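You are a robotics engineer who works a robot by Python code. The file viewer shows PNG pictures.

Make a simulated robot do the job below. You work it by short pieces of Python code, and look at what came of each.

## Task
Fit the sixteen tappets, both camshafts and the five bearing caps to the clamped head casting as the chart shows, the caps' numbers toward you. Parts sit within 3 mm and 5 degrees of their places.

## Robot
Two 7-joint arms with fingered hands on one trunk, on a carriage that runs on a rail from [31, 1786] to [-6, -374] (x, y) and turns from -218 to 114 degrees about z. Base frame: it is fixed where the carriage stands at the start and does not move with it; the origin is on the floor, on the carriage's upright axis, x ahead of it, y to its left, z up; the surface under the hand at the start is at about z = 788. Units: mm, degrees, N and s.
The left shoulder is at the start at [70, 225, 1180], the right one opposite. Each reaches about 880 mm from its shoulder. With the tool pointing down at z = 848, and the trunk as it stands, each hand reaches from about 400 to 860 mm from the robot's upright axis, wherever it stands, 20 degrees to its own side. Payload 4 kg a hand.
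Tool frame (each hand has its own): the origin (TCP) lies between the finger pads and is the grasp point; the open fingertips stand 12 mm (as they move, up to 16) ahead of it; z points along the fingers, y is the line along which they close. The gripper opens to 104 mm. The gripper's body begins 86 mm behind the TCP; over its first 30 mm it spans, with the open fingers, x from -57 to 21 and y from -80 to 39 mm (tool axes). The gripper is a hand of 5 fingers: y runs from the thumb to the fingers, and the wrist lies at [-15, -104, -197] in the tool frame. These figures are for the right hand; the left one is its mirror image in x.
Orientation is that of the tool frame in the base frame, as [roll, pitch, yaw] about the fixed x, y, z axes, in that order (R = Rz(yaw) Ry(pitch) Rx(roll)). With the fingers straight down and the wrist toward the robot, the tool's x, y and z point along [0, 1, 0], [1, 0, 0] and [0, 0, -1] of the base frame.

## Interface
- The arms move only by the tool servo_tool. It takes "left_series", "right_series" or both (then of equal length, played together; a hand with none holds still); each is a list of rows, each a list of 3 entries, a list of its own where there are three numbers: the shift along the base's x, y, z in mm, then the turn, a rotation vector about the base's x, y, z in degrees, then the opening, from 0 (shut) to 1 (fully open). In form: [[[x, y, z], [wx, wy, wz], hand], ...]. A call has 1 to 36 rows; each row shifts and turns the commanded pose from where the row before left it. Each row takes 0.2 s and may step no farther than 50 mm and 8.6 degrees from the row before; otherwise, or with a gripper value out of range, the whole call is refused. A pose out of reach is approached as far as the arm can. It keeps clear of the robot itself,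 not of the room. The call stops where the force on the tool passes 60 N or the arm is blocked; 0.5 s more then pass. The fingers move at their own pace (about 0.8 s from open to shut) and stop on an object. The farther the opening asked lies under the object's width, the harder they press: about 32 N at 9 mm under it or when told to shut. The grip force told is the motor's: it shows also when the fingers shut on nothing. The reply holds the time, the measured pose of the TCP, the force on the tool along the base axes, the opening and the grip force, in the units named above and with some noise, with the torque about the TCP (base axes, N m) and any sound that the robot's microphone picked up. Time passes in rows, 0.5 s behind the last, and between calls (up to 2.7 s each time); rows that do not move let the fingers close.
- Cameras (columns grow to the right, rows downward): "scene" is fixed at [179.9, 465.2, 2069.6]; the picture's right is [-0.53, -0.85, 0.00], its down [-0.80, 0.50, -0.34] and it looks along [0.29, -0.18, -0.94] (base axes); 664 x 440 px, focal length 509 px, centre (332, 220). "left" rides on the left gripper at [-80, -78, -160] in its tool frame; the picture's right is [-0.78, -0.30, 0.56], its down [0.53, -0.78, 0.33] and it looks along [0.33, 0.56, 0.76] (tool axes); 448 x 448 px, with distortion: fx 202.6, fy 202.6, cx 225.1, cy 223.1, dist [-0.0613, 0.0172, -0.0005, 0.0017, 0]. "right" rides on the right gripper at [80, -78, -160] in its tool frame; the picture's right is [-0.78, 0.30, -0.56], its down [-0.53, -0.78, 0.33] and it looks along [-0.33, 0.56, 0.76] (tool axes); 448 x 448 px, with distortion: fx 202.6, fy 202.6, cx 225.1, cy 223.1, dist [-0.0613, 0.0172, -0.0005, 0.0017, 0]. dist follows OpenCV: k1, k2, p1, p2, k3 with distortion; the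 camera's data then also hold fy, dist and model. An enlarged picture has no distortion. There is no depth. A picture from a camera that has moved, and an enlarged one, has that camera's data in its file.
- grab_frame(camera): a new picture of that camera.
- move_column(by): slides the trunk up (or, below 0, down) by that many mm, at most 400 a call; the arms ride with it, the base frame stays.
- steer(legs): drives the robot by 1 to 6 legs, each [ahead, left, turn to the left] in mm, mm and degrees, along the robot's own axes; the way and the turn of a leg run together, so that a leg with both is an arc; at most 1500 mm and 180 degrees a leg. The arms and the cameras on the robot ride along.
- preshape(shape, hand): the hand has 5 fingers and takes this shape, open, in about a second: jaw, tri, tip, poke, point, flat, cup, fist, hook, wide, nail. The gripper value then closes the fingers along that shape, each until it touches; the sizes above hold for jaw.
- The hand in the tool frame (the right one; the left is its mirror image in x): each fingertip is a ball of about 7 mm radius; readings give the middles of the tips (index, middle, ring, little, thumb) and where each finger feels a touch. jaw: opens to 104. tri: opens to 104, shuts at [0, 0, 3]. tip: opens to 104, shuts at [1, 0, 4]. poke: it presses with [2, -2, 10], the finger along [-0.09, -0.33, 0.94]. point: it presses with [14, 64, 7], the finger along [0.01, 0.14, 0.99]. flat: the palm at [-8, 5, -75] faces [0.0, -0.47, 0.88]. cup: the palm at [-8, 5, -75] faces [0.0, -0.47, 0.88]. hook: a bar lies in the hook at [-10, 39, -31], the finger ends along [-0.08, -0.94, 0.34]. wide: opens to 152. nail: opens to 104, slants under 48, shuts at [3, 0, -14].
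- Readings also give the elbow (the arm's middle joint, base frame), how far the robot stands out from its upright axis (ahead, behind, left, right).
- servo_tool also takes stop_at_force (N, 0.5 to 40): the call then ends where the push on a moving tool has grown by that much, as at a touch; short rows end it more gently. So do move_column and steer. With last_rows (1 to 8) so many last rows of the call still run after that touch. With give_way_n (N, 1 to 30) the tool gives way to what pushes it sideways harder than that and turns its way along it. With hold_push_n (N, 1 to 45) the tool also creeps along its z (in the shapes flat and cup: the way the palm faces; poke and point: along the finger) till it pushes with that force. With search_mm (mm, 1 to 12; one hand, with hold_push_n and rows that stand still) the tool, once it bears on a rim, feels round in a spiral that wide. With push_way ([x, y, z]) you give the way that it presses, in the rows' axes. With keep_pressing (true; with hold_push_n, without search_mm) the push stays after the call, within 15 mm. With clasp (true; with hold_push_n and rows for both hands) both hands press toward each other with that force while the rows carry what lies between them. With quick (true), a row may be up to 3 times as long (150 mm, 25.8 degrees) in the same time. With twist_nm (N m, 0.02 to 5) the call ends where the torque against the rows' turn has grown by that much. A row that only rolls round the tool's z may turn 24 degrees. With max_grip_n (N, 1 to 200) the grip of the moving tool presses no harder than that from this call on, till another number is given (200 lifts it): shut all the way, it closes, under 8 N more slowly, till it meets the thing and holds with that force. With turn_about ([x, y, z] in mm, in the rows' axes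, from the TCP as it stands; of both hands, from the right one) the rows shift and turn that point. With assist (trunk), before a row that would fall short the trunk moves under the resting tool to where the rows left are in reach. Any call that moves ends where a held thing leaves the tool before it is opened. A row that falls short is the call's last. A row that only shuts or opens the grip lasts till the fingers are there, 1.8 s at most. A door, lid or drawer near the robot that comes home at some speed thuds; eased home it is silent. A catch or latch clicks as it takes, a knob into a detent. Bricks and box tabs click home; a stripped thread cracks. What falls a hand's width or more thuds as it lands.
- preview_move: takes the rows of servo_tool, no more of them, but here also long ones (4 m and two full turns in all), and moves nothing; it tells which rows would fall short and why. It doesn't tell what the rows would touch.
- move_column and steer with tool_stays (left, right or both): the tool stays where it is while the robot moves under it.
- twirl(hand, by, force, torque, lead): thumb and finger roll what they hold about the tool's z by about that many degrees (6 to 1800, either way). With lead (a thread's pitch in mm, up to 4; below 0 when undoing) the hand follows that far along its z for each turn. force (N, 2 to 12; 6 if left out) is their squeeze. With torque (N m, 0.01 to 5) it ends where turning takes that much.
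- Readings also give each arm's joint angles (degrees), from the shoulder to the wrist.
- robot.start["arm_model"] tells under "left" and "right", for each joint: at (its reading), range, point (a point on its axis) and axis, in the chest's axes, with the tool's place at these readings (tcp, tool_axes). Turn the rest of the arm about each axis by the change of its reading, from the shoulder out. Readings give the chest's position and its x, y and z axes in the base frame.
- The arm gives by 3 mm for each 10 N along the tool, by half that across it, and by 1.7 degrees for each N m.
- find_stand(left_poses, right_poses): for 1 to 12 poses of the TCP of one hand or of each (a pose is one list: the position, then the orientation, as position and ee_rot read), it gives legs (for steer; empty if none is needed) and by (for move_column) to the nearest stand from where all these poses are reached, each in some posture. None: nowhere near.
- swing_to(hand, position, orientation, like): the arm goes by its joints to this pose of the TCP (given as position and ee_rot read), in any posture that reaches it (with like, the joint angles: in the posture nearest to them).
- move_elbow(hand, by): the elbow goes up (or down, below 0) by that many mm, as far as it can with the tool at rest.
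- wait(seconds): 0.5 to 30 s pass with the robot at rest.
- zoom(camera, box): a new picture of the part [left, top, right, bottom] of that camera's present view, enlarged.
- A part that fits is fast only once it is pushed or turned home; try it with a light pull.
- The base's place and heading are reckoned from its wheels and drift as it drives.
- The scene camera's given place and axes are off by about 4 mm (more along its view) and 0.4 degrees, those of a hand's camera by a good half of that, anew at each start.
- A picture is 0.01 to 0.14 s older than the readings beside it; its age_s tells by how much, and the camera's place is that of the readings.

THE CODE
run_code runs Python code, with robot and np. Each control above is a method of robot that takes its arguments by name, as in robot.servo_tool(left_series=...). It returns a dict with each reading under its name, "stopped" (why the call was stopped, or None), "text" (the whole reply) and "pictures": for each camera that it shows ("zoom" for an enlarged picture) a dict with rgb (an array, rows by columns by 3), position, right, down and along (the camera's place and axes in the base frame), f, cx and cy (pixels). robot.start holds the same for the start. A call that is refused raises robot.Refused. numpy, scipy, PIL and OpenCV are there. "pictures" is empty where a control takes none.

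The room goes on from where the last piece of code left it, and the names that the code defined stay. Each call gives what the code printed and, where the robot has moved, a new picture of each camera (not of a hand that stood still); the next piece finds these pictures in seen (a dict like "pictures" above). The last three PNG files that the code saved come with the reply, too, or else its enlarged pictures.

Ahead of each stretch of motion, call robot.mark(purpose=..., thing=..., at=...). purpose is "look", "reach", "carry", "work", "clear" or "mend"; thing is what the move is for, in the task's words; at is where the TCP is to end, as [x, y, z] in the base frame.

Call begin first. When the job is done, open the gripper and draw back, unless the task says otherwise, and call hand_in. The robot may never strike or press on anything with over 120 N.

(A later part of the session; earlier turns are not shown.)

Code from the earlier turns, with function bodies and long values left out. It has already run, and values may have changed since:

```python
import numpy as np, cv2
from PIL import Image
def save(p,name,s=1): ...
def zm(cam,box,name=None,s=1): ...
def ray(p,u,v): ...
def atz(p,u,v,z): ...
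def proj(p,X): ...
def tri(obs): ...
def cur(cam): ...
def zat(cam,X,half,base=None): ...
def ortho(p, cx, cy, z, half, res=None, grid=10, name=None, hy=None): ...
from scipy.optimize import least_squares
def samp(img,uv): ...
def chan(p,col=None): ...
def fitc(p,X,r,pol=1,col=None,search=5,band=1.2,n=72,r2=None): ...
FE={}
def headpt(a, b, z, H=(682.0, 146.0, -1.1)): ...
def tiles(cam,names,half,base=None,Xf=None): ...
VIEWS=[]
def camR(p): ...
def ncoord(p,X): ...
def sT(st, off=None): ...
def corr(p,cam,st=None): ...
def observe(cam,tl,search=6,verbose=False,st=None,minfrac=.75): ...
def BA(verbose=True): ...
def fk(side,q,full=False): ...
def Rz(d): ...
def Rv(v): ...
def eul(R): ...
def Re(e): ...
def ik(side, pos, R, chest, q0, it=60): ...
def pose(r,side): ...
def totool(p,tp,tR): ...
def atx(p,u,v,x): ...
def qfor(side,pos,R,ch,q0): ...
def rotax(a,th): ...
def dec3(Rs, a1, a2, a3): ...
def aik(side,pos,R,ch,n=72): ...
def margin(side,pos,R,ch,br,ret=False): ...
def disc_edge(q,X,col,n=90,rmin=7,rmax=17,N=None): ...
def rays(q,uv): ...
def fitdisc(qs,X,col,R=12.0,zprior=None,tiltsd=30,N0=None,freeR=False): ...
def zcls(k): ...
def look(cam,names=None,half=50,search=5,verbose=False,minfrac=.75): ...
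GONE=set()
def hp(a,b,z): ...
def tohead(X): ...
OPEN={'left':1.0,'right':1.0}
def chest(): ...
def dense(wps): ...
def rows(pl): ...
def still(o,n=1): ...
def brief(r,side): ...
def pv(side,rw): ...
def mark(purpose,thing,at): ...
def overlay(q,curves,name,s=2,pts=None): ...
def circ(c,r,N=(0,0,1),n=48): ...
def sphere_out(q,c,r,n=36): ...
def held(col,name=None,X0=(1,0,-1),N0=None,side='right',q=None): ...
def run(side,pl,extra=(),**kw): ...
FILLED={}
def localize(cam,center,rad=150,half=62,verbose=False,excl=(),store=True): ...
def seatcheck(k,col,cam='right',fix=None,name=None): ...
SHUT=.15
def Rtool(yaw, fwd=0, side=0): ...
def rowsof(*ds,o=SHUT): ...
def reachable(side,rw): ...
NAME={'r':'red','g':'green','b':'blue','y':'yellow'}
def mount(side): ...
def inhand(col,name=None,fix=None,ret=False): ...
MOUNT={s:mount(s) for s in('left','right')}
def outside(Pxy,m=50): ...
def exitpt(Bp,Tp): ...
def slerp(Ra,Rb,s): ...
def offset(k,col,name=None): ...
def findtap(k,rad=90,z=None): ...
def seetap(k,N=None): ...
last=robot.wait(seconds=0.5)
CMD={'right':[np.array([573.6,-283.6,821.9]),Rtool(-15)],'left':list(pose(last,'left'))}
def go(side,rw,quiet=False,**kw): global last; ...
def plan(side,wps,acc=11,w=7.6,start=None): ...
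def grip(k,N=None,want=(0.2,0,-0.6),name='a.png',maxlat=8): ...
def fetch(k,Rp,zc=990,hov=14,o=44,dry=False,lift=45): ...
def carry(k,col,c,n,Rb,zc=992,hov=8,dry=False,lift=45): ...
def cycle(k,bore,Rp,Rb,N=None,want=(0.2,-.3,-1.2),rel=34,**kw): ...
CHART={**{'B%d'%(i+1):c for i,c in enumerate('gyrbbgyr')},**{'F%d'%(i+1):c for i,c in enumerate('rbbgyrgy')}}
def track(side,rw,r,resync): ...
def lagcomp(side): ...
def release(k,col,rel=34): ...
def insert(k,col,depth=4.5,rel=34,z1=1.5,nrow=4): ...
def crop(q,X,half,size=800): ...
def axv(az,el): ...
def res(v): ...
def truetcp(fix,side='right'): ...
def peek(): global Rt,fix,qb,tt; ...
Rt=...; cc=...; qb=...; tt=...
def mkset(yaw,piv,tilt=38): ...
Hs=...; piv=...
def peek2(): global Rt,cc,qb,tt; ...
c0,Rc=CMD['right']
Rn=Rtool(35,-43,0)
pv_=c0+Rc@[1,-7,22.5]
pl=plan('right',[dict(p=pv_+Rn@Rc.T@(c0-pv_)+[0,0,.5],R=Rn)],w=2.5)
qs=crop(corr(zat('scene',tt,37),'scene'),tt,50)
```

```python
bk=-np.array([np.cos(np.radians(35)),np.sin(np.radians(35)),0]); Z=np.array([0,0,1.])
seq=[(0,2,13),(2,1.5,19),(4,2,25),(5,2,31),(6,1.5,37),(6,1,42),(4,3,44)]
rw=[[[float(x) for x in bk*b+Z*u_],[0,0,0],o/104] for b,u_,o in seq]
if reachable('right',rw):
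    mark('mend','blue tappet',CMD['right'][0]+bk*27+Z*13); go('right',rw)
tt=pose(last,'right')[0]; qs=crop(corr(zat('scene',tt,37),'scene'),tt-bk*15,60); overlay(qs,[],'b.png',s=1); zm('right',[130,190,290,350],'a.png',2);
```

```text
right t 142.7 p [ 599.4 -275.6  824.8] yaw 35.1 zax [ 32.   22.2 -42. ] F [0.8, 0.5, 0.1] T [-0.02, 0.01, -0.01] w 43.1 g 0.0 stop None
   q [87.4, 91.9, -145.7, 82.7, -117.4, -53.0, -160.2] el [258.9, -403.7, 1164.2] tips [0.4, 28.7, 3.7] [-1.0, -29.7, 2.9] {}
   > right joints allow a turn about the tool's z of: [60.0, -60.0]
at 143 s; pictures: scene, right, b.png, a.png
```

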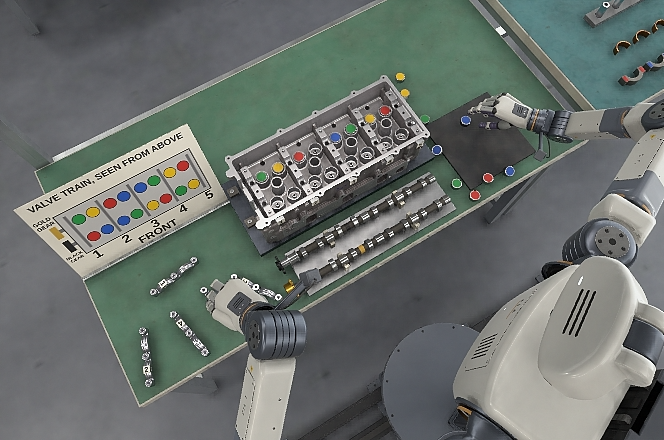

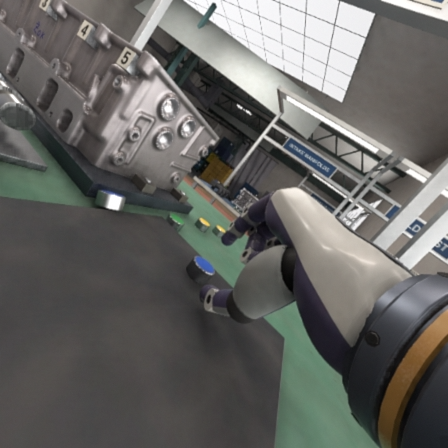

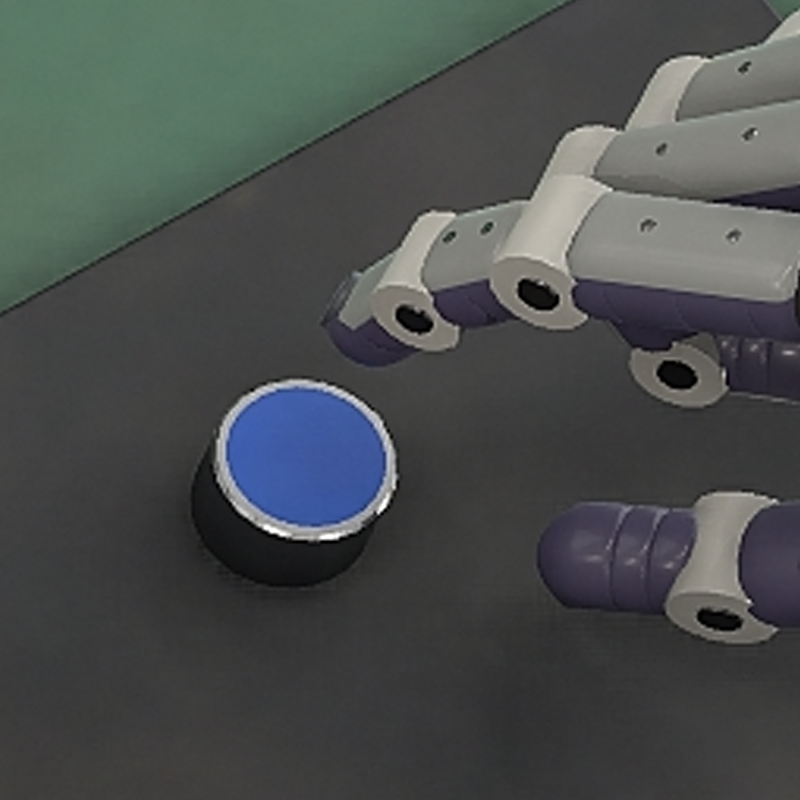

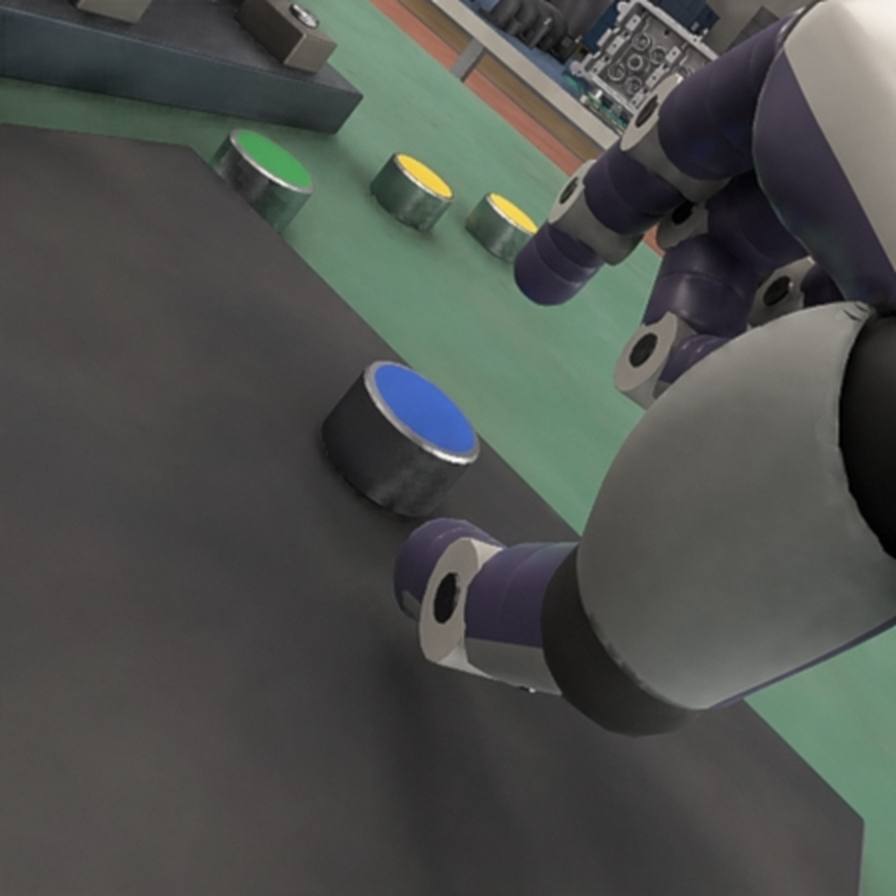

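```python
q=corr(zat('scene',[620,-255,806.6],37),'scene'); r_=fitc(q,[620,-255,806.6],12,-1,'b',search=14); print(r_)
for v_ in VIEWS:
    if 'b3' in v_['obs']: v_['obs']['m_b3old']=v_['obs'].pop('b3')
FE['m_b3old']=dict(FE['b3']); GONE.add('m_b3old'); FE['b3']=dict(FE['b3']); FE['b3']['X']=r_['c']; X=r_['c']
c0,Rc=CMD['right']
for yaw in(35,20,5,-10):
    Rp=Rtool(yaw); pl=plan('right',[dict(p=c0+[3,2,25],R=slerp(Rc,Rp,.25),b=15),dict(p=X+[0,0,42],R=Rp,b=10),dict(p=X+[0,0,14],v=14)],w=6)
    print(yaw,len(pl['P']),robot.preview_move(right_series=rows(pl))['text'].split('\n')[0][:200])
```

```text
{'c': array([ 617.7, -259.5,  806.6]), 'r': np.float64(12.078281494023653), 'score': np.float64(50.0), 'rms': 0.09648025210422705, 'frac': np.float64(1.0)}
35 13 every row is in reach
20 14 every row is in reach
5 15 every row is in reach
-10 16 every row is in reach
at 143 s; pictures: scene, 678_zoom.png
```

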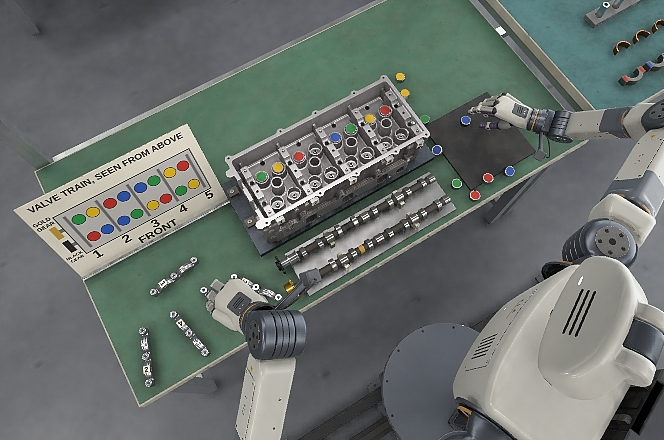

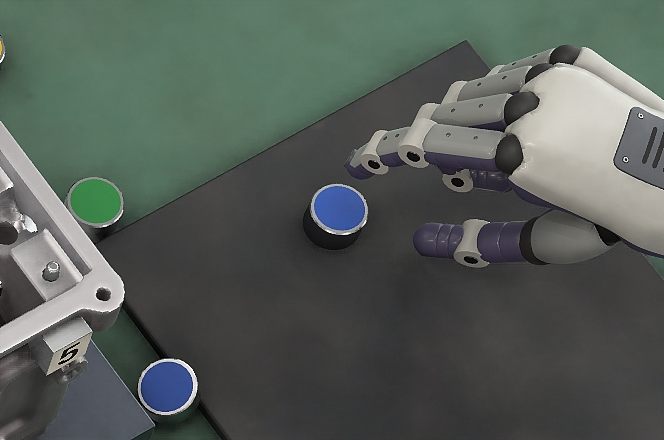

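```python
def grip(k,N=None,want=(0.3,-.3,-2.0),name='a.png',maxlat=8):
    c,Rt,d=seetap(k,N); dl=Rt@(c-np.array(want)); print('see',k,'c',c,'world-map',d['c']-FE[k]['X'],'tilt',d['tilt'],'med %.2f'%d['med'],d['n'],'move',dl)
    assert d['med']<.1 and np.hypot(*c[:2])<maxlat
    dl=dl+lagcomp('right'); ax=Rt[:,2]; a=dl@ax; lat=dl-a*ax; o=OPEN['right']
    mark('reach',NAME[k[0]]+' tappet',CMD['right'][0]+dl)
    go('right',rowsof(lat*.6+ax*a*.3,lat*.4+ax*a*.4,ax*a*.3,o=o-6/104),quiet=True)
    c,Rt,d=seetap(k,N); e=c-np.array(want); print('  before closing',c); rw=[]
    if abs(e[0])>1.5 or e[2]>.9 or e[2]<-2: rw=rowsof(Rt@e,o=OPEN['right'])
    r=go('right',rw+still(SHUT),max_grip_n=9)
    GONE.add(k); c,n=inhand(k[0],name); assert 22<r['right_grip_width']<29
    T=np.array(r['right_fingertips'])[[0,4]]; dep=-(T-c)@n; print('  balls below top',dep,'side',c[0]-T[:,0].mean())
    assert dep.min()>3 and abs(c[0]-T[:,0].mean())<3.5
    return c,n
Rp=Rtool(5); pl=plan('right',[dict(p=c0+[3,2,25],R=slerp(Rc,Rp,.25),b=15),dict(p=X+[0,0,42],R=Rp,b=10),dict(p=X+[0,0,14],v=14)],w=6)
mark('mend','blue tappet',X+[0,0,14]); run('right',pl)
c,n=grip('b3',name='c.png')
```

```text
right t 145.9 p [ 617.9 -259.4  821.4] yaw 5.5 zax [ -0.1  -0.2 -57.3] F [-1.0, 0.3, -1.0] T [-0.02, -0.01, 0.01] w 43.3 g 0.0 stop None
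   q [86.0, 92.5, -115.5, 100.1, -124.4, 29.5, -135.3] el [262.4, -399.9, 1174.5] tips [0.4, 28.7, 3.7] [-1.0, -29.7, 2.9] {}
   > right joints allow a turn about the tool's z of: [330.0, 0.0]
   err [0.2 0.2 0.8] [-0.2  0.1  0.5] 14 rows
see b3 c [-0.5 -1.1 13.7] world-map [0.4 1.  1.4] tilt [-0. -0.] med 0.02 [90] move [ -0.7  -1.  -15.7]
right p [ 616.  -259.   805.8] e [-0.6  0.9  0.4] F [0.1, -0.2, -0.5] w 37.3
  before closing [ 0.4  0.6 -1.6]
right t 148.5 p [ 615.9 -259.1  806. ] yaw 5.4 zax [  0.   -0.2 -57.3] F [0.1, -0.1, 0.5] T [0.04, -0.02, 0.02] w 25.5 g 8.7 stop None
   q [84.4, 91.4, -116.8, 99.0, -127.5, 27.1, -131.7] el [267.2, -394.8, 1176.0] tips [0.2, 17.8, 4.1] [-0.2, -19.0, 1.3] {'right_touch': [[1.5, 14.5, 3.4], None, None, None, [-0.1, -13.9, 1.7]]}
   > right joints allow a turn about the tool's z of: [330.0, 0.0]
in hand [ 0.7 -1.9 -1.8] tilt [-0.3  0.4] med 0.02
  balls below top [5.7 3.2] side 0.6847326019265192
at 149 s; pictures: scene, right, c.png
```

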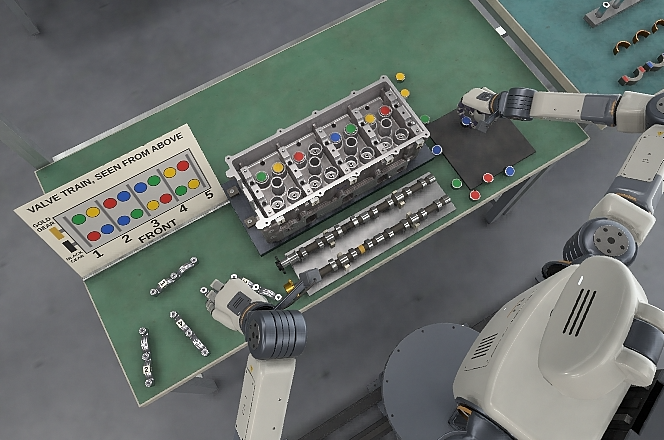

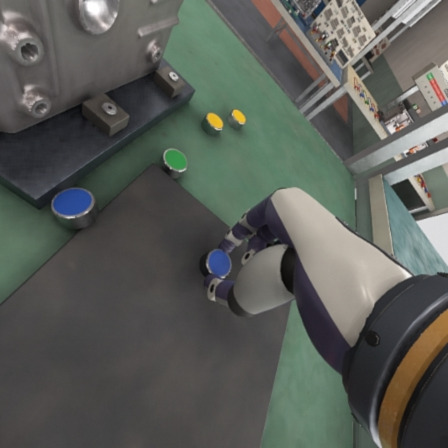

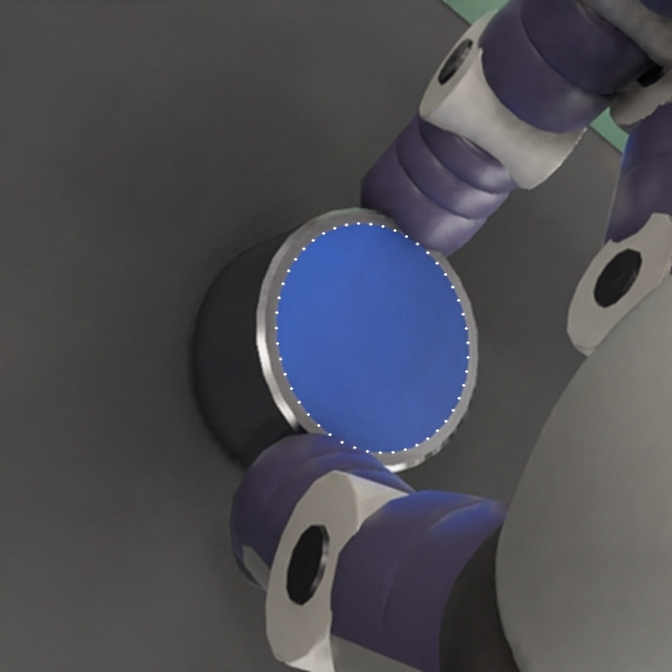

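```python
assert carry('F3','b',c,n,Rtool(11,7),hov=9) is None
assert not last['stopped']
off,N=offset('F3','b','a.png')
zm('right',[150,240,290,380],'b.png',2);
```

```text
right t 153.0 p [647.7 223.4 932.4] yaw 11.2 zax [ -6.7  -1.1 -56.9] F [0.4, 0.8, -0.9] T [0.02, -0.03, 0.01] w 25.5 g 8.8 stop None
   q [89.5, 28.4, -97.1, 85.9, -118.8, 71.8, -107.2] el [484.0, -115.2, 1180.5] tips [0.2, 17.8, 4.1] [-0.2, -19.0, 1.3] {'right_touch': [[0.6, 14.1, 4.1], None, None, None, [-0.2, -13.6, 1.4]]}
   > right joints allow a turn about the tool's z of: [100.0, -40.0]
   err [ 1.8 -1.2  1. ] [ 0.2 -0.2  0.2] 20 rows
loc ['w2', 'hF2', 'T1', 'F1', 'F2', 'hF3'] rms 0.08 shift at centre [ 0.25 -0.3   0.36] turn [0.21 0.05 0.  ]
in hand [ 0.9 -1.7 -1.8] tilt [0.  1.1] med 0.02
bottom - bore [2.  0.2 9.3] tilt [7.8 1.3]
at 153 s; pictures: scene, right, a.png, b.png
```

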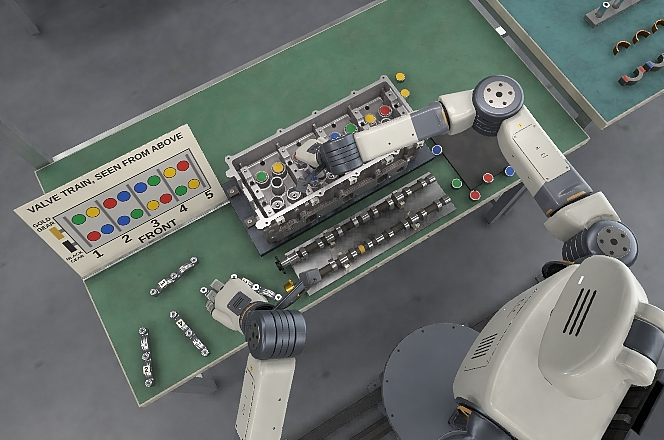

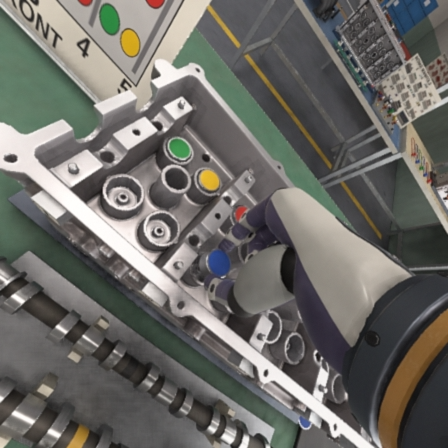

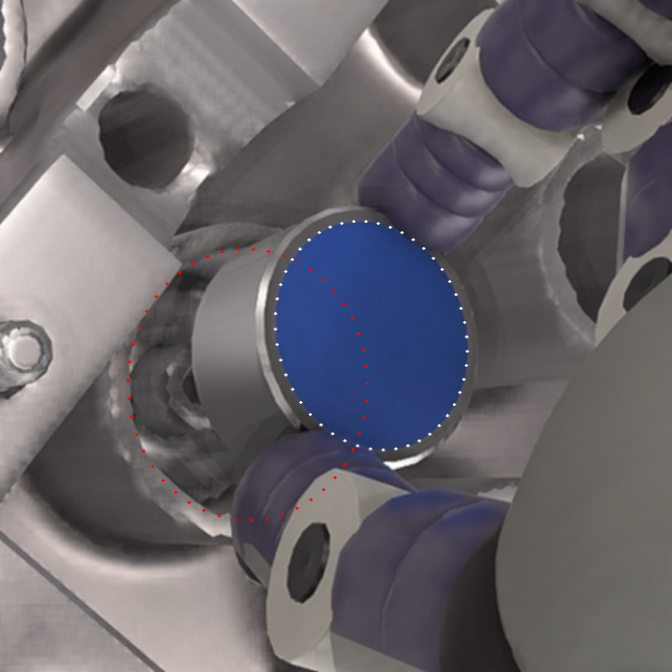

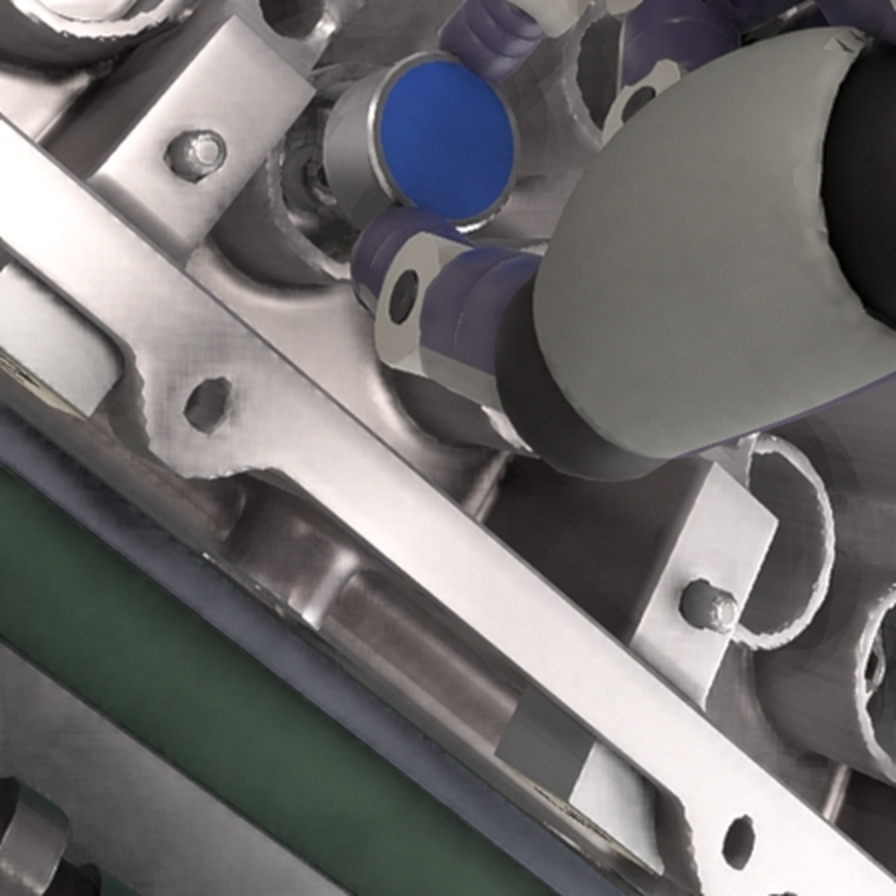

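```python
def insert(k,col,depth=4,rel=33,auto=True):
    off,N=offset(k,col); assert np.hypot(*off[:2])<6 and 2<off[2]<14
    tilt=np.hypot(*N[:2]); z1=1.4+12*tilt
    tp=CMD['right'][0]; mark('carry',NAME[col]+' tappet',tp-off+[0,0,-depth])
    dz=z1-off[2]; l=np.r_[-off[:2],0]+lagcomp('right')
    r=go('right',rowsof(l*.7+[0,0,dz*.5],l*.3+[0,0,dz*.5]),quiet=True); assert not r['stopped']
    off,N=offset(k,col); assert np.hypot(*off[:2])<2.5
    l=np.r_[-off[:2],0]*.8
    r=go('right',rowsof(l,*[[0,0,0]]*(3+(off[2]>1.6)+(off[2]>3))),hold_push_n=3,give_way_n=1.5,push_way=[0,0,-1])
    off,N=offset(k,col,'a.png')
    if off[2]>-2.4-6*tilt or np.hypot(*off[:2])>1.3: print('NOT IN'); return False
    return release(k,col,rel) if auto else None
insert('F3','b',auto=False)
```

```text
loc ['w2', 'hF2', 'T1', 'F1', 'F2', 'hF3'] rms 0.08 shift at centre [ 0.25 -0.31  0.36] turn [ 0.21  0.05 -0.  ]
in hand [ 0.9 -1.7 -1.8] tilt [0.  1.1] med 0.02
bottom - bore [2.  0.3 9.4] tilt [7.8 1.3]
right p [645.3 222.7 925.8] e [ 0.2 -0.7  0.2] F [0.2, 0.4, -0.3] w 25.5
loc ['w2', 'hF2', 'T1', 'F1', 'F2', 'hF3'] rms 0.06 shift at centre [-0.77 -0.8   0.5 ] turn [ 0.16  0.1  -0.05]
in hand [ 0.9 -1.6 -1.6] tilt [0.  1.1] med 0.02
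bottom - bore [-0.7 -0.8  2.8] tilt [7.8 1.3]
right t 155.2 p [645.4 225.4 918.9] yaw 11.2 zax [ -6.8  -1.2 -56.9] F [-0.3, -0.1, 0.2] T [-0.01, -0.01, 0.03] w 25.5 g 9.3 stop None
   q [88.5, 28.2, -97.6, 85.9, -119.8, 71.0, -106.3] el [483.7, -109.8, 1173.9] tips [0.2, 17.8, 4.1] [-0.2, -19.0, 1.3] {'right_touch': [[1.3, 14.3, 4.1], None, None, None, [-0.2, -14.0, 2.0]]}
   > right joints allow a turn about the tool's z of: [100.0, -40.0]
loc ['w2', 'hF2', 'T1', 'F1', 'F2', 'hF3'] rms 0.07 shift at centre [-1.36  0.1  -0.62] turn [ 0.19  0.19 -0.04]
in hand [ 0.9 -1.7 -1.7] tilt [-0.3  1. ] med 0.03
bottom - bore [-0.3  0.6 -3. ] tilt [7.9 0.9]
NOT IN
at 155 s; pictures: scene, right, a.png
```

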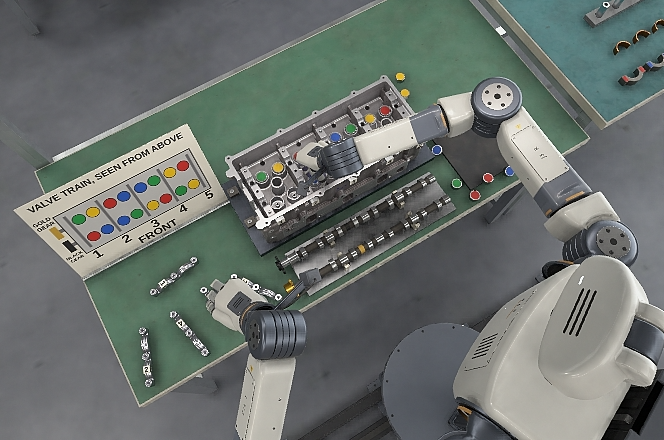

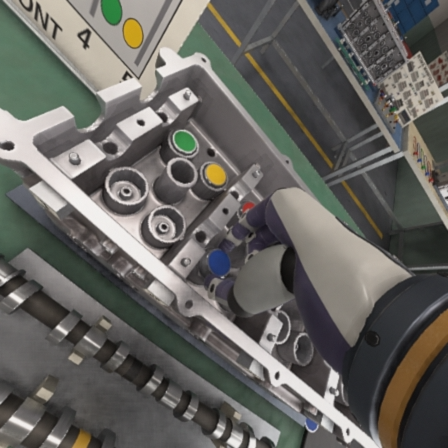

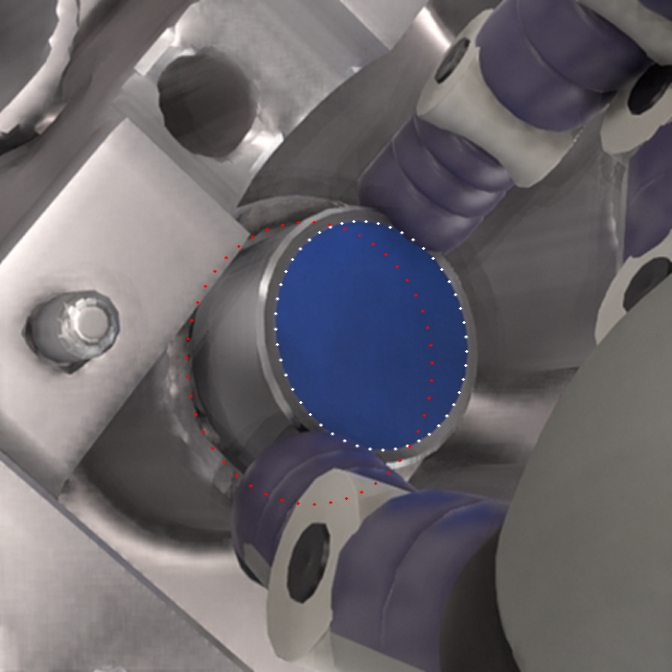

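```python
release('F3','b',33); brief(last,'right')
```

```text
right p [645.6 225.5 919. ] e [0.1 0.1 0.1] F [-0.1, 0.8, 0.3] w 34.2
loc ['w2', 'hF2', 'T1', 'F1', 'F2', 'hF3'] rms 0.08 shift at centre [-1.3   0.21 -0.71] turn [ 0.21  0.18 -0.02]
F3 b top-rim [0.  0.5 3.5] tilt [ 0.5 -0.3] med 0.02 [90]
SEATED [-0.1, 0.8, 0.3]
right t 156.3 p [645.6 225.5 919. ] yaw 11.2 zax [ -6.7  -1.3 -56.9] F [-0.1, 0.8, 0.3] T [0.0, 0.0, 0.0] w 34.2 g 0.0 stop None
   q [88.5, 28.2, -97.6, 85.9, -119.8, 71.0, -106.3] el [483.7, -109.8, 1173.9] tips [0.2, 23.1, 3.3] [0.2, -24.1, 2.1] {}
   > right joints allow a turn about the tool's z of: [100.0, -40.0]
at 156 s; pictures: scene, right, d.png
```

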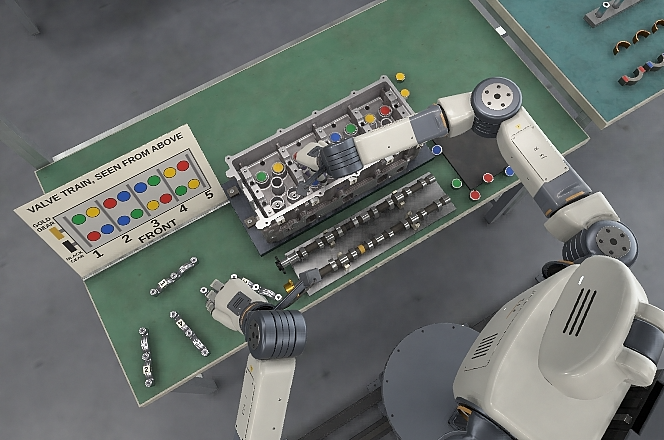

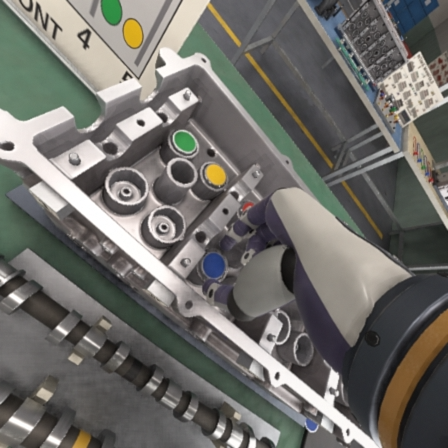

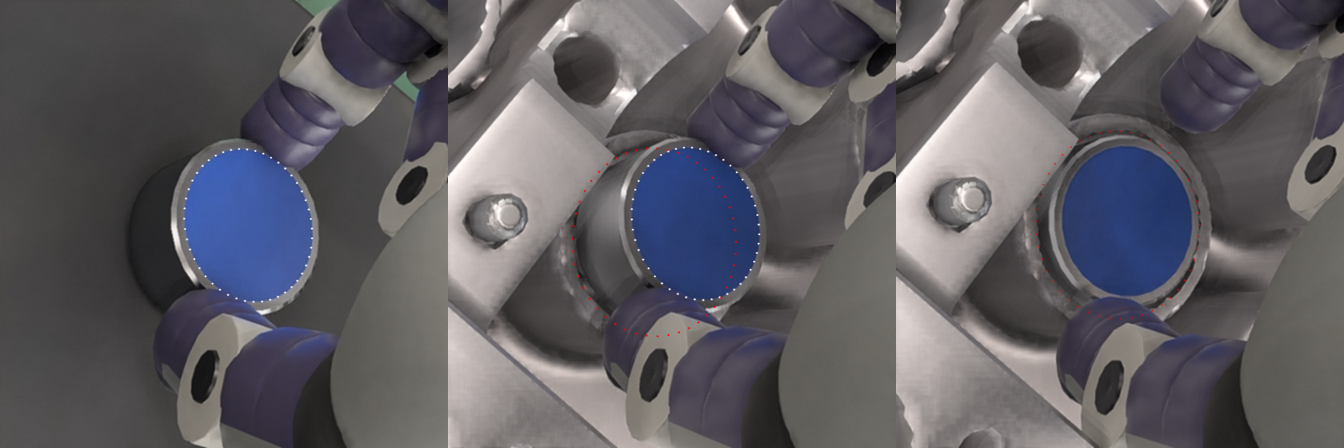

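```python
def addseat(k,col,d):
    d=np.array(d,float); d=d+(3.5-d[2])*np.array([-.49,.5,1]); FE['s'+k]=dict(X=FE[k]['X']+d,r=12.03,pol=-1,col=col)
for k,d in {'B5':(-.5,-.1,3.5),'B7':(.2,-.3,3.3),'B8':(-.4,.3,3.8),'B6':(.2,-.1,3.5),'B3':(.3,-.1,3.),'B2':(.1,.4,3.9),'B1':(.1,.3,3.2),'F3':(0,.5,3.5)}.items(): addseat(k,FILLED[k],d)
import inspect
def localize(cam,center,rad=150,half=62,verbose=False,excl=(),store=True):
    names=[k for k in FE if k[0] in 'wBFThs' and k not in FILLED and k not in excl and np.linalg.norm(FE[k]['X'][:2]-center[:2])<rad]
    b=corr(cur(cam),cam); tl=tiles(cam,names,half,base=b); v=observe(cam,tl,search=4,verbose=verbose)
    if not store: VIEWS.pop()
    X=np.array([FE[k]['X'] for k in v['obs']]); ob=np.array(list(v['obs'].values())); R=camR(b); pos=b['position']
    sg=np.array([.2 if k[0]=='s' else .12 for k in v['obs']])[:,None]
    def res(e):
        d=(X-pos-e[:3])@(Rv(e[3:])@R); r=(d[:,:2]/d[:,2:]-ob)*d[:,2:]**2/np.linalg.norm(d,axis=1,keepdims=True)
        return np.r_[(r/sg).ravel(),e[:3]/1.5,e[3:]/.25]
    f=least_squares(res,np.zeros(6),loss='soft_l1',f_scale=2); e=f.x
    def fix(q):
        q=dict(q); q['position']=q['position']+e[:3]
        for a in('right','down','along'): q[a]=Rv(e[3:])@q[a]
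        return q
    fix.pt=lambda Y:pos+e[:3]+Rv(e[3:])@(np.array(Y)-pos); fix.R=Rv(e[3:])
    with np.printoptions(precision=2): print('loc',len(v['obs']),'rms %.2f'%(np.sqrt(np.mean(f.fun[:-6]**2))*.12),'shift',fix.pt(center)-center,'turn',e[3:])
    return fix
def release(k,col,rel=34):
    mark('clear',NAME[col]+' tappet',pose(last,'right')[0]); go('right',still(rel/104,1),quiet=True)
    fix=localize('right',FE[k]['X'],rad=135,excl=[k],store=False); d=seatcheck(k,col,fix=fix,name='b.png')
    ok=abs(d['c'][2]-FE[k]['X'][2]-3.4)<1.5 and np.abs(d['tilt']).max()<2; print('SEATED' if ok else 'CHECK',last['right_contact_force'],last.get('right_touch'))
    if ok: FILLED[k]=col; addseat(k,col,d['c']-FE[k]['X'])
    ims=[np.array(Image.open(f).resize((448,448))) for f in('c.png','a.png','b.png')]
    import os
    for f in('c.png','a.png','b.png'): os.remove(f)
    Image.fromarray(np.hstack(ims)).save('d.png')
    return ok
def insert(k,col,depth=4,rel=33,auto=True):
    off,N=offset(k,col); assert np.hypot(*off[:2])<6 and 2<off[2]<14
    tilt=np.hypot(*N[:2]); z1=1.3+11*tilt
    tp=CMD['right'][0]; mark('carry',NAME[col]+' tappet',tp-off+[0,0,-depth])
    dz=z1-off[2]; l=np.r_[-off[:2],0]+lagcomp('right')
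    r=go('right',rowsof(l*.7+[0,0,dz*.5],l*.3+[0,0,dz*.5]),quiet=True); assert not r['stopped']
    off,N=offset(k,col); assert np.hypot(*off[:2])<2.5
    l=np.r_[-off[:2],0]*.7
    r=go('right',rowsof(l,*[[0,0,0]]*(3+(off[2]>1.2)+(off[2]>2.5))),hold_push_n=3,give_way_n=1.5,push_way=[0,0,-1])
    off,N=offset(k,col,'a.png')
    if off[2]>-2.4-3*tilt or np.hypot(*off[:2])>1.3: print('NOT IN'); return False
    return release(k,col,rel) if auto else None
def cycle(k,bore,Rp,Rb,N=None,want=(0.3,-.3,-2.0),rel=33,**kw):
    assert CHART[bore]==k[0] and bore not in FILLED
    assert fetch(k,Rp,**kw) is None and not last['stopped']
    c,n=grip(k,N=N,want=want,name='c.png')
    assert carry(bore,k[0],c,n,Rb,hov=9) is None and not last['stopped']
    return insert(bore,k[0],rel=rel)
for k,yaws in(('y1',(8,15)),('y2',(18,25,32)),('g1',(18,25,32)),('r3',(0,15,30)),('g4',(10,25,40)),('r4',(15,30,50))):
    for yw in yaws: print(k,yw); fetch(k,Rtool(yw),dry=True)
```

```text
y1 8
right hand would fall short: row 16, 17, 18 (row 16: joint 7 at its end (1 is at the shoulder); short by 6.0 mm and 0.0 degrees; another posture of the arm reaches the last pose; with assist the robot looks for a place from which the rows are in reach)
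right fingertips at the last pose, as now bent (base frame): [[864.0, -186.0, 809.0], [838.0, -198.0, 864.0], [838.0, -214.0, 873.0], [838.0, -225.0, 878.0], [817.0, -192.0, 811.0]]
y1 15
right hand would fall short: row 13, 14, 15, 18 (row 13: joint 7 at its end (1 is at the shoulder); short by 25.0 mm and 0.0 degrees; another posture of the arm reaches the last pose; with assist the robot looks for a place from which the rows are in reach)
right fingertips at the last pose, as now bent (base frame): [[863.0, -183.0, 809.0], [839.0, -198.0, 864.0], [841.0, -215.0, 873.0], [843.0, -226.0, 878.0], [818.0, -195.0, 811.0]]
y2 18
right hand would fall short: row 15, 17, 19 (row 15: joint 7 at its end (1 is at the shoulder); short by 8.0 mm and 0.0 degrees; another posture of the arm reaches the last pose; with assist the robot looks for a place from which the rows are in reach)
right fingertips at the last pose, as now bent (base frame): [[809.0, -162.0, 809.0], [787.0, -178.0, 864.0], [789.0, -194.0, 873.0], [791.0, -205.0, 878.0], [765.0, -176.0, 811.0]]
y2 25
right hand would fall short: row 12, 13, 14, 17 (row 12: joint 7 at its end (1 is at the shoulder); short by 26.0 mm and 1.0 degrees; another posture of the arm reaches the last pose; with assist the robot looks for a place from which the rows are in reach)
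right fingertips at the last pose, as now bent (base frame): [[808.0, -159.0, 809.0], [788.0, -178.0, 864.0], [792.0, -194.0, 873.0], [796.0, -205.0, 878.0], [766.0, -179.0, 811.0]]
y2 32
right hand would fall short: row 11, 12, 13, 14, 18 (row 11: joint 7 at its end (1 is at the shoulder); short by 27.0 mm and 2.0 degrees; another posture of the arm reaches the last pose; with assist the robot looks for a place from which the rows are in reach)
right fingertips at the last pose, as now bent (base frame): [[807.0, -156.0, 808.0], [789.0, -178.0, 864.0], [795.0, -193.0, 873.0], [800.0, -203.0, 878.0], [767.0, -181.0, 811.0]]
g1 18
g1 25
g1 32
right hand would fall short: row 12 (row 12: joint 7 at its end (1 is at the shoulder); short by 45.0 mm and 2.0 degrees; another posture of the arm reaches the last pose; with assist the robot looks for a place from which the rows are in reach)
right fingertips at the last pose, as now bent (base frame): [[706.0, -155.0, 808.0], [688.0, -177.0, 863.0], [694.0, -192.0, 872.0], [699.0, -202.0, 877.0], [666.0, -180.0, 810.0]]
r3 0
r3 15
r3 30
g4 10
g4 25
g4 40
r4 15
right hand would fall short: row 12 (row 12: joint 4 at its end (1 is at the shoulder); short by 11.0 mm and 0.0 degrees; another posture of the arm reaches the last pose; with assist the robot looks for a place from which the rows are in reach)
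right fingertips at the last pose, as now bent (base frame): [[444.0, -139.0, 809.0], [421.0, -155.0, 864.0], [422.0, -171.0, 873.0], [424.0, -182.0, 878.0], [399.0, -151.0, 811.0]]
r4 30
r4 50
at 156 s; pictures: scene
```

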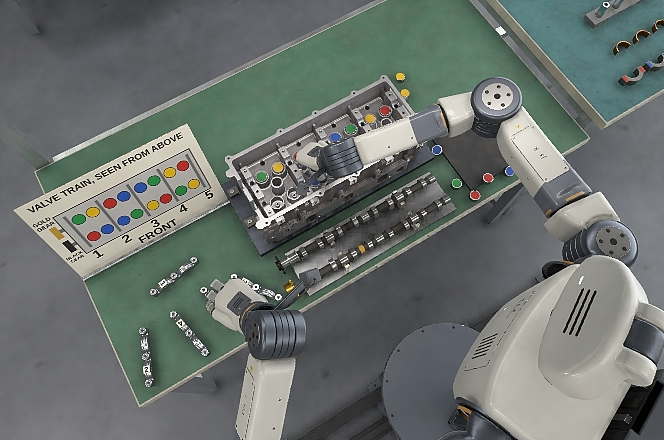

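```python
for k,yaws in(('y1',(0,3)),('y2',(8,12))):
    for yw in yaws: print(k,yw); fetch(k,Rtool(yw),dry=True)
cycle('y1','F8',Rtool(1),Rtool(-9,6.5))
```

```text
y1 0
y1 3
y2 8
y2 12
right t 160.6 p [ 841.8 -189.8  812. ] yaw 0.9 zax [ -0.1  -0.4 -57.3] F [-0.4, -0.8, 0.6] T [0.03, -0.02, 0.01] w 43.1 g 0.0 stop None
   q [72.1, 50.7, -91.5, 42.0, -96.7, 35.2, -163.7] el [436.4, -239.7, 1109.4] tips [-0.6, 28.1, 4.5] [-0.4, -30.0, 3.0] {}
   > right joints allow a turn about the tool's z of: [60.0, 0.0]
   err [ 1.  -1.1 -0.8] [-0.4  0.1 -0.1] 19 rows
see y1 c [ 0.6 -0.9 12.9] world-map [ 1.1 -0.4  0.5] tilt [0.  0.2] med 0.02 [90] move [ -0.6   0.1 -14.9]
right p [ 840.2 -188.5  799. ] e [-0.2  0.3  0.9] F [-1.3, 0.1, 0.1] w 37.3
  before closing [-0.1  0.2 -0.3]
right t 162.9 p [ 840.6 -190.1  796. ] yaw 1.1 zax [ -0.1  -0.3 -57.3] F [0.8, 0.2, -0.6] T [0.01, 0.0, 0.01] w 25.2 g 9.7 stop None
   q [70.3, 49.4, -91.1, 39.8, -95.6, 33.7, -165.1] el [435.6, -241.3, 1102.9] tips [1.0, 16.6, 4.2] [0.7, -20.3, 2.7] {'right_touch': [[1.5, 13.1, 4.3], None, None, None, [0.0, -15.7, 3.1]]}
   > right joints allow a turn about the tool's z of: [60.0, 0.0]
in hand [ 1.8 -2.8 -2.8] tilt [-0.1 -0. ] med 0.02
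  balls below top [7.  5.5] side 0.9623527289052135
right t 166.4 p [641.1 -36.9 930. ] yaw -8.8 zax [ -6.6   0.9 -56.9] F [-0.2, 0.7, -0.4] T [0.02, -0.03, 0.05] w 24.8 g 8.8 stop None
   q [88.5, 65.8, -96.6, 107.9, -122.7, 74.3, -102.8] el [395.8, -311.1, 1181.1] tips [0.2, 18.1, 4.8] [1.5, -19.9, 3.2] {'right_touch': [[1.2, 13.0, 3.7], None, None, None, [1.1, -14.9, 3.2]]}
   > right joints allow a turn about the tool's z of: [300.0, -50.0]
   err [-0.5  1.5 -0.3] [-0.1  0.2  0.2] 15 rows
loc 9 rms 0.06 shift [-0.34 -1.33 -0.19] turn [0.08 0.05 0.03]
in hand [ 2.1 -2.4 -2.5] tilt [0.  0.2] med 0.02
bottom - bore [0.7 1.1 8.5] tilt [ 6.9 -1.1]
right p [639.9 -38.8 923.6] e [-0.5 -0.1 -0.5] F [1.2, -0.7, -0.4] w 24.8
loc 9 rms 0.07 shift [-1.45 -0.76  0.85] turn [0.16 0.   0.01]
in hand [ 2.1 -2.3 -2.3] tilt [0.  0.1] med 0.01
bottom - bore [-0.5 -0.4  2. ] tilt [ 6.9 -1.1]
right t 168.3 p [640.7 -39.  918.5] yaw -8.8 zax [ -6.6   0.9 -56.9] F [-0.5, 0.4, -1.2] T [-0.02, -0.05, -0.02] w 25.0 g 8.9 stop None
   q [87.3, 65.8, -97.0, 107.9, -123.9, 73.1, -102.2] el [394.3, -311.2, 1176.0] tips [0.2, 18.1, 4.8] [1.5, -19.9, 3.2] {'right_touch': [[1.0, 13.1, 3.9], None, None, None, [1.1, -15.1, 3.5]]}
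   > right joints allow a turn about the tool's z of: [300.0, -50.0]
loc 9 rms 0.07 shift [-0.51 -0.72  0.04] turn [0.18 0.11 0.06]
in hand [ 2.2 -2.2 -2.2] tilt [-0.3  0. ] med 0.02
bottom - bore [-0.1 -0.1 -3.1] tilt [ 6.7 -1.3]
right p [641.  -38.5 918. ] e [ 0.2  0.3 -0.3] F [0.5, -0.4, 1.0] w 32.2
loc 9 rms 0.07 shift [-0.49 -1.62  0.07] turn [0.07 0.05 0.01]
F8 y top-rim [-0.3  0.3  3.8] tilt [-0.  -0.1] med 0.02 [90]
SEATED [0.5, -0.4, 1.0] None
at 170 s; pictures: scene, right, d.png
```

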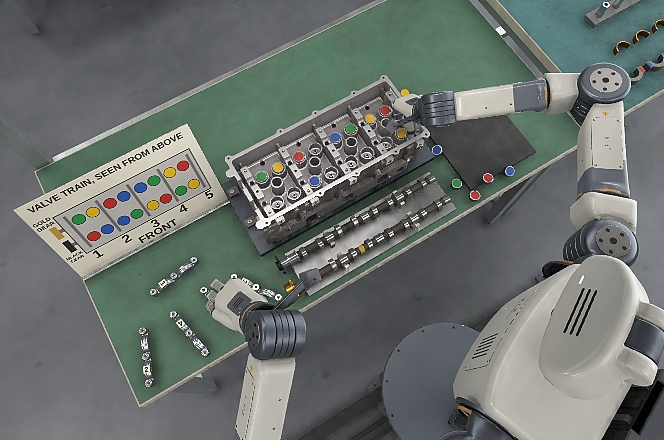

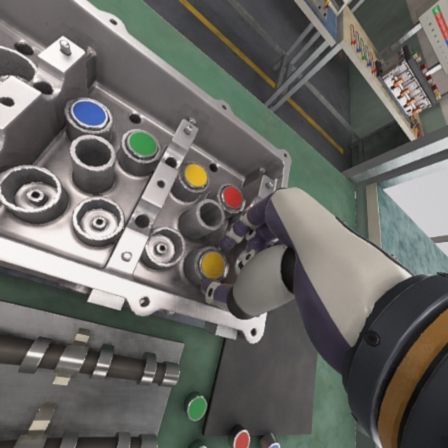

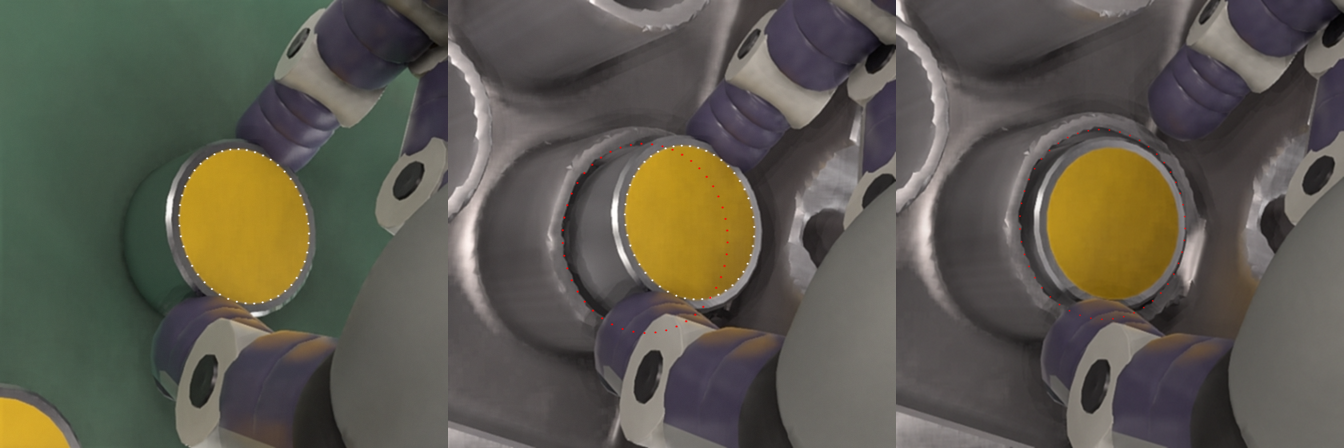

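```python
cycle('y2','F5',Rtool(12),Rtool(10,6.5))
```

```text
right t 172.7 p [ 787.  -167.4  814.1] yaw 11.9 zax [ -0.1  -0.  -57.3] F [0.3, -0.4, -0.2] T [0.01, 0.0, 0.01] w 43.9 g 0.1 stop None
   q [72.0, 61.2, -94.2, 62.7, -99.3, 32.1, -163.2] el [402.3, -291.1, 1127.7] tips [0.4, 28.7, 3.3] [0.3, -30.7, 3.6] {}
   > right joints allow a turn about the tool's z of: [100.0, 0.0]
   err [0.2 0.6 1.3] [-0.   0.1 -0.1] 13 rows
see y2 c [-0.9 -1.2 14.8] world-map [0.8 1.5 1.4] tilt [0. 0.] med 0.02 [90] move [ -0.6  -1.3 -16.8]
right p [ 785.  -169.2  796.9] e [-0.8 -0.1  0.2] F [0.5, 0.4, -0.1] w 35.4
  before closing [ 1.7  0.8 -2.2]
right t 175.1 p [ 784.7 -169.6  796.9] yaw 11.9 zax [ -0.1  -0.  -57.3] F [-0.4, -0.2, -0.1] T [-0.02, -0.04, 0.01] w 22.8 g 8.6 stop None
   q [70.7, 60.8, -94.1, 61.7, -98.8, 30.9, -163.8] el [403.8, -292.9, 1115.3] tips [1.1, 17.1, 3.7] [-0.3, -20.2, 2.6] {'right_touch': [[0.8, 12.9, 4.5], None, None, None, [0.0, -15.0, 3.1]]}
   > right joints allow a turn about the tool's z of: [100.0, 0.0]
in hand [ 1.7 -3.3 -3. ] tilt [-0.2 -0.2] med 0.02
  balls below top [6.8 5.5] side 1.3100564900371978
right t 178.9 p [646.  116.4 930.5] yaw 9.9 zax [ -6.7  -1.1 -56.9] F [0.3, 0.1, 0.1] T [0.03, -0.01, 0.01] w 21.7 g 8.8 stop None
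   q [87.0, 46.0, -93.1, 99.2, -121.0, 72.5, -111.1] el [458.8, -212.5, 1166.8] tips [0.2, 16.0, 4.0] [-0.3, -20.2, 2.6] {'right_touch': [[0.7, 13.0, 3.8], None, None, None, [-0.2, -15.6, 2.8]]}
   > right joints allow a turn about the tool's z of: [140.0, -40.0]
   err [1.  0.  0.4] [ 0.   0.3 -0.1] 17 rows
loc 9 rms 0.05 shift [ 0.49 -0.83  0.92] turn [ 0.02  0.08 -0.02]
in hand [ 1.4 -2.5 -2.9] tilt [0.5 1. ] med 0.02
bottom - bore [ 1.1 -1.1  9.4] tilt [7.5 1.7]
right p [643.8 118.1 922.7] e [-0.3  0.3 -0.6] F [-0.5, -0.6, -0.2] w 21.7
loc 9 rms 0.05 shift [ 0.18 -1.05  1.17] turn [ 0.1  -0.04 -0.02]
in hand [ 1.4 -2.5 -2.9] tilt [0.4 0.9] med 0.02
bottom - bore [-0.3  0.9  2.3] tilt [7.5 1.6]
right t 180.8 p [643.7 117.2 917.7] yaw 10.0 zax [ -6.6  -1.2 -56.9] F [0.0, 0.4, 2.3] T [-0.01, -0.01, 0.01] w 22.3 g 8.9 stop None
   q [85.9, 45.8, -93.6, 99.1, -122.4, 71.6, -110.2] el [456.8, -211.3, 1161.5] tips [0.2, 16.0, 4.0] [-0.3, -20.2, 2.6] {'right_touch': [[-0.1, 13.9, 5.9], None, None, None, [-0.3, -14.6, 2.5]]}
   > right joints allow a turn about the tool's z of: [140.0, -40.0]
loc 9 rms 0.06 shift [-1.05 -0.34  0.24] turn [0.12 0.13 0.06]
in hand [ 1.5 -2.7 -3.1] tilt [0.4 0.9] med 0.02
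bottom - bore [-0.5  0.2 -1.8] tilt [7.4 1.4]
NOT IN
at 181 s; pictures: scene, right, c.png, a.png
```

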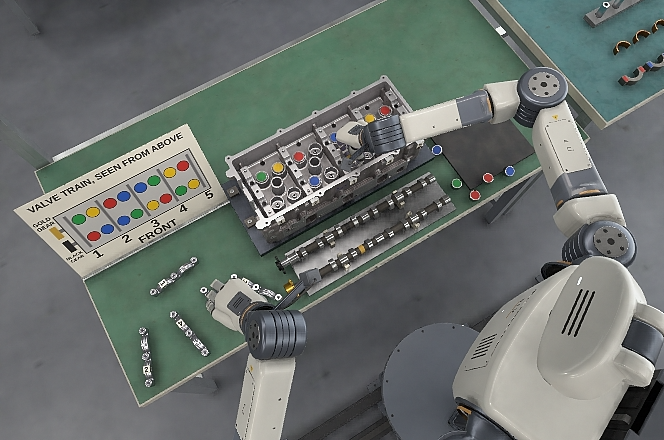

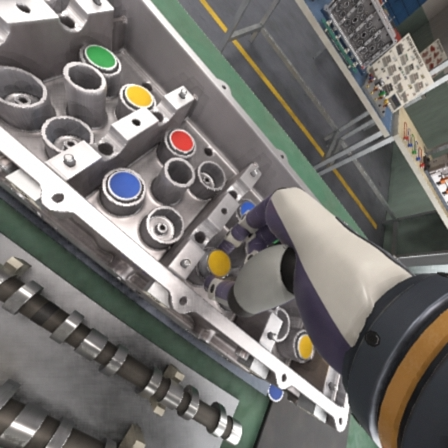

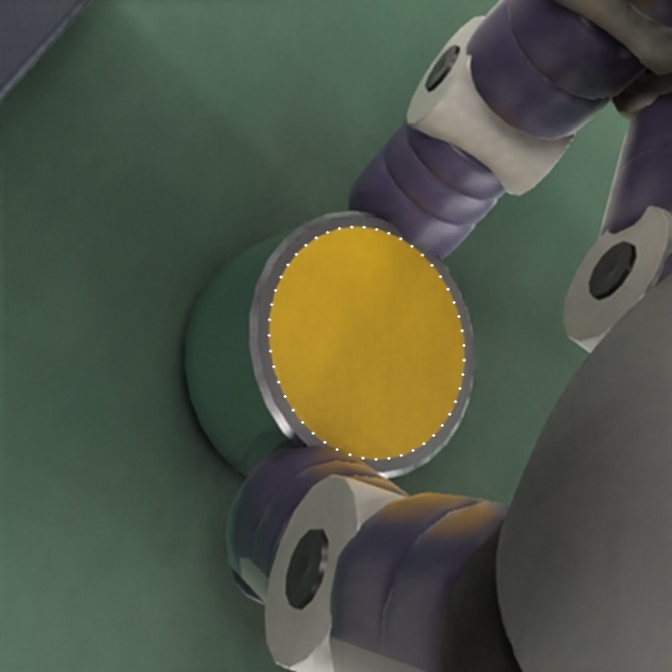

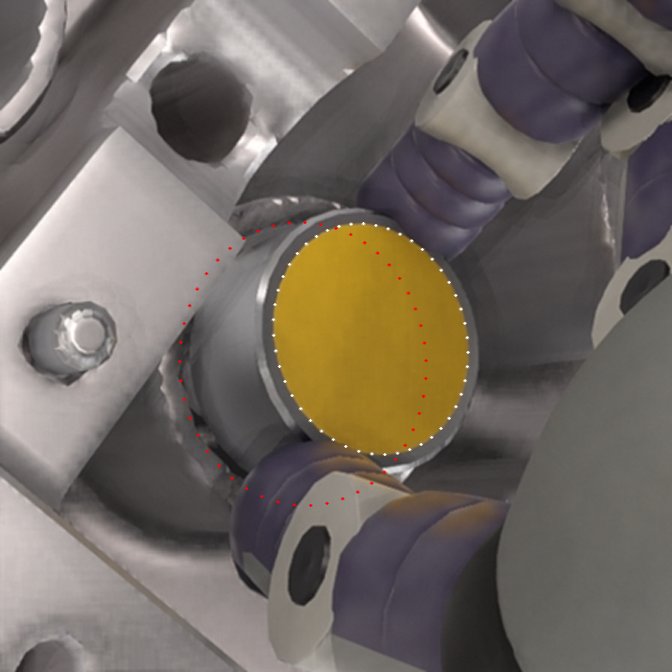

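```python
release('F5','y',33)
```

```text
right p [644.6 116.5 917.5] e [ 0.5 -0.4 -0.1] F [-0.6, 0.7, -0.4] w 32.7
loc 9 rms 0.05 shift [-1.03 -0.15 -1.04] turn [ 0.13  0.07 -0.09]
F5 y top-rim [-0.1  0.3  3.8] tilt [ 0.3 -0.2] med 0.02 [90]
SEATED [-0.6, 0.7, -0.4] None
at 182 s; pictures: scene, right, d.png
```

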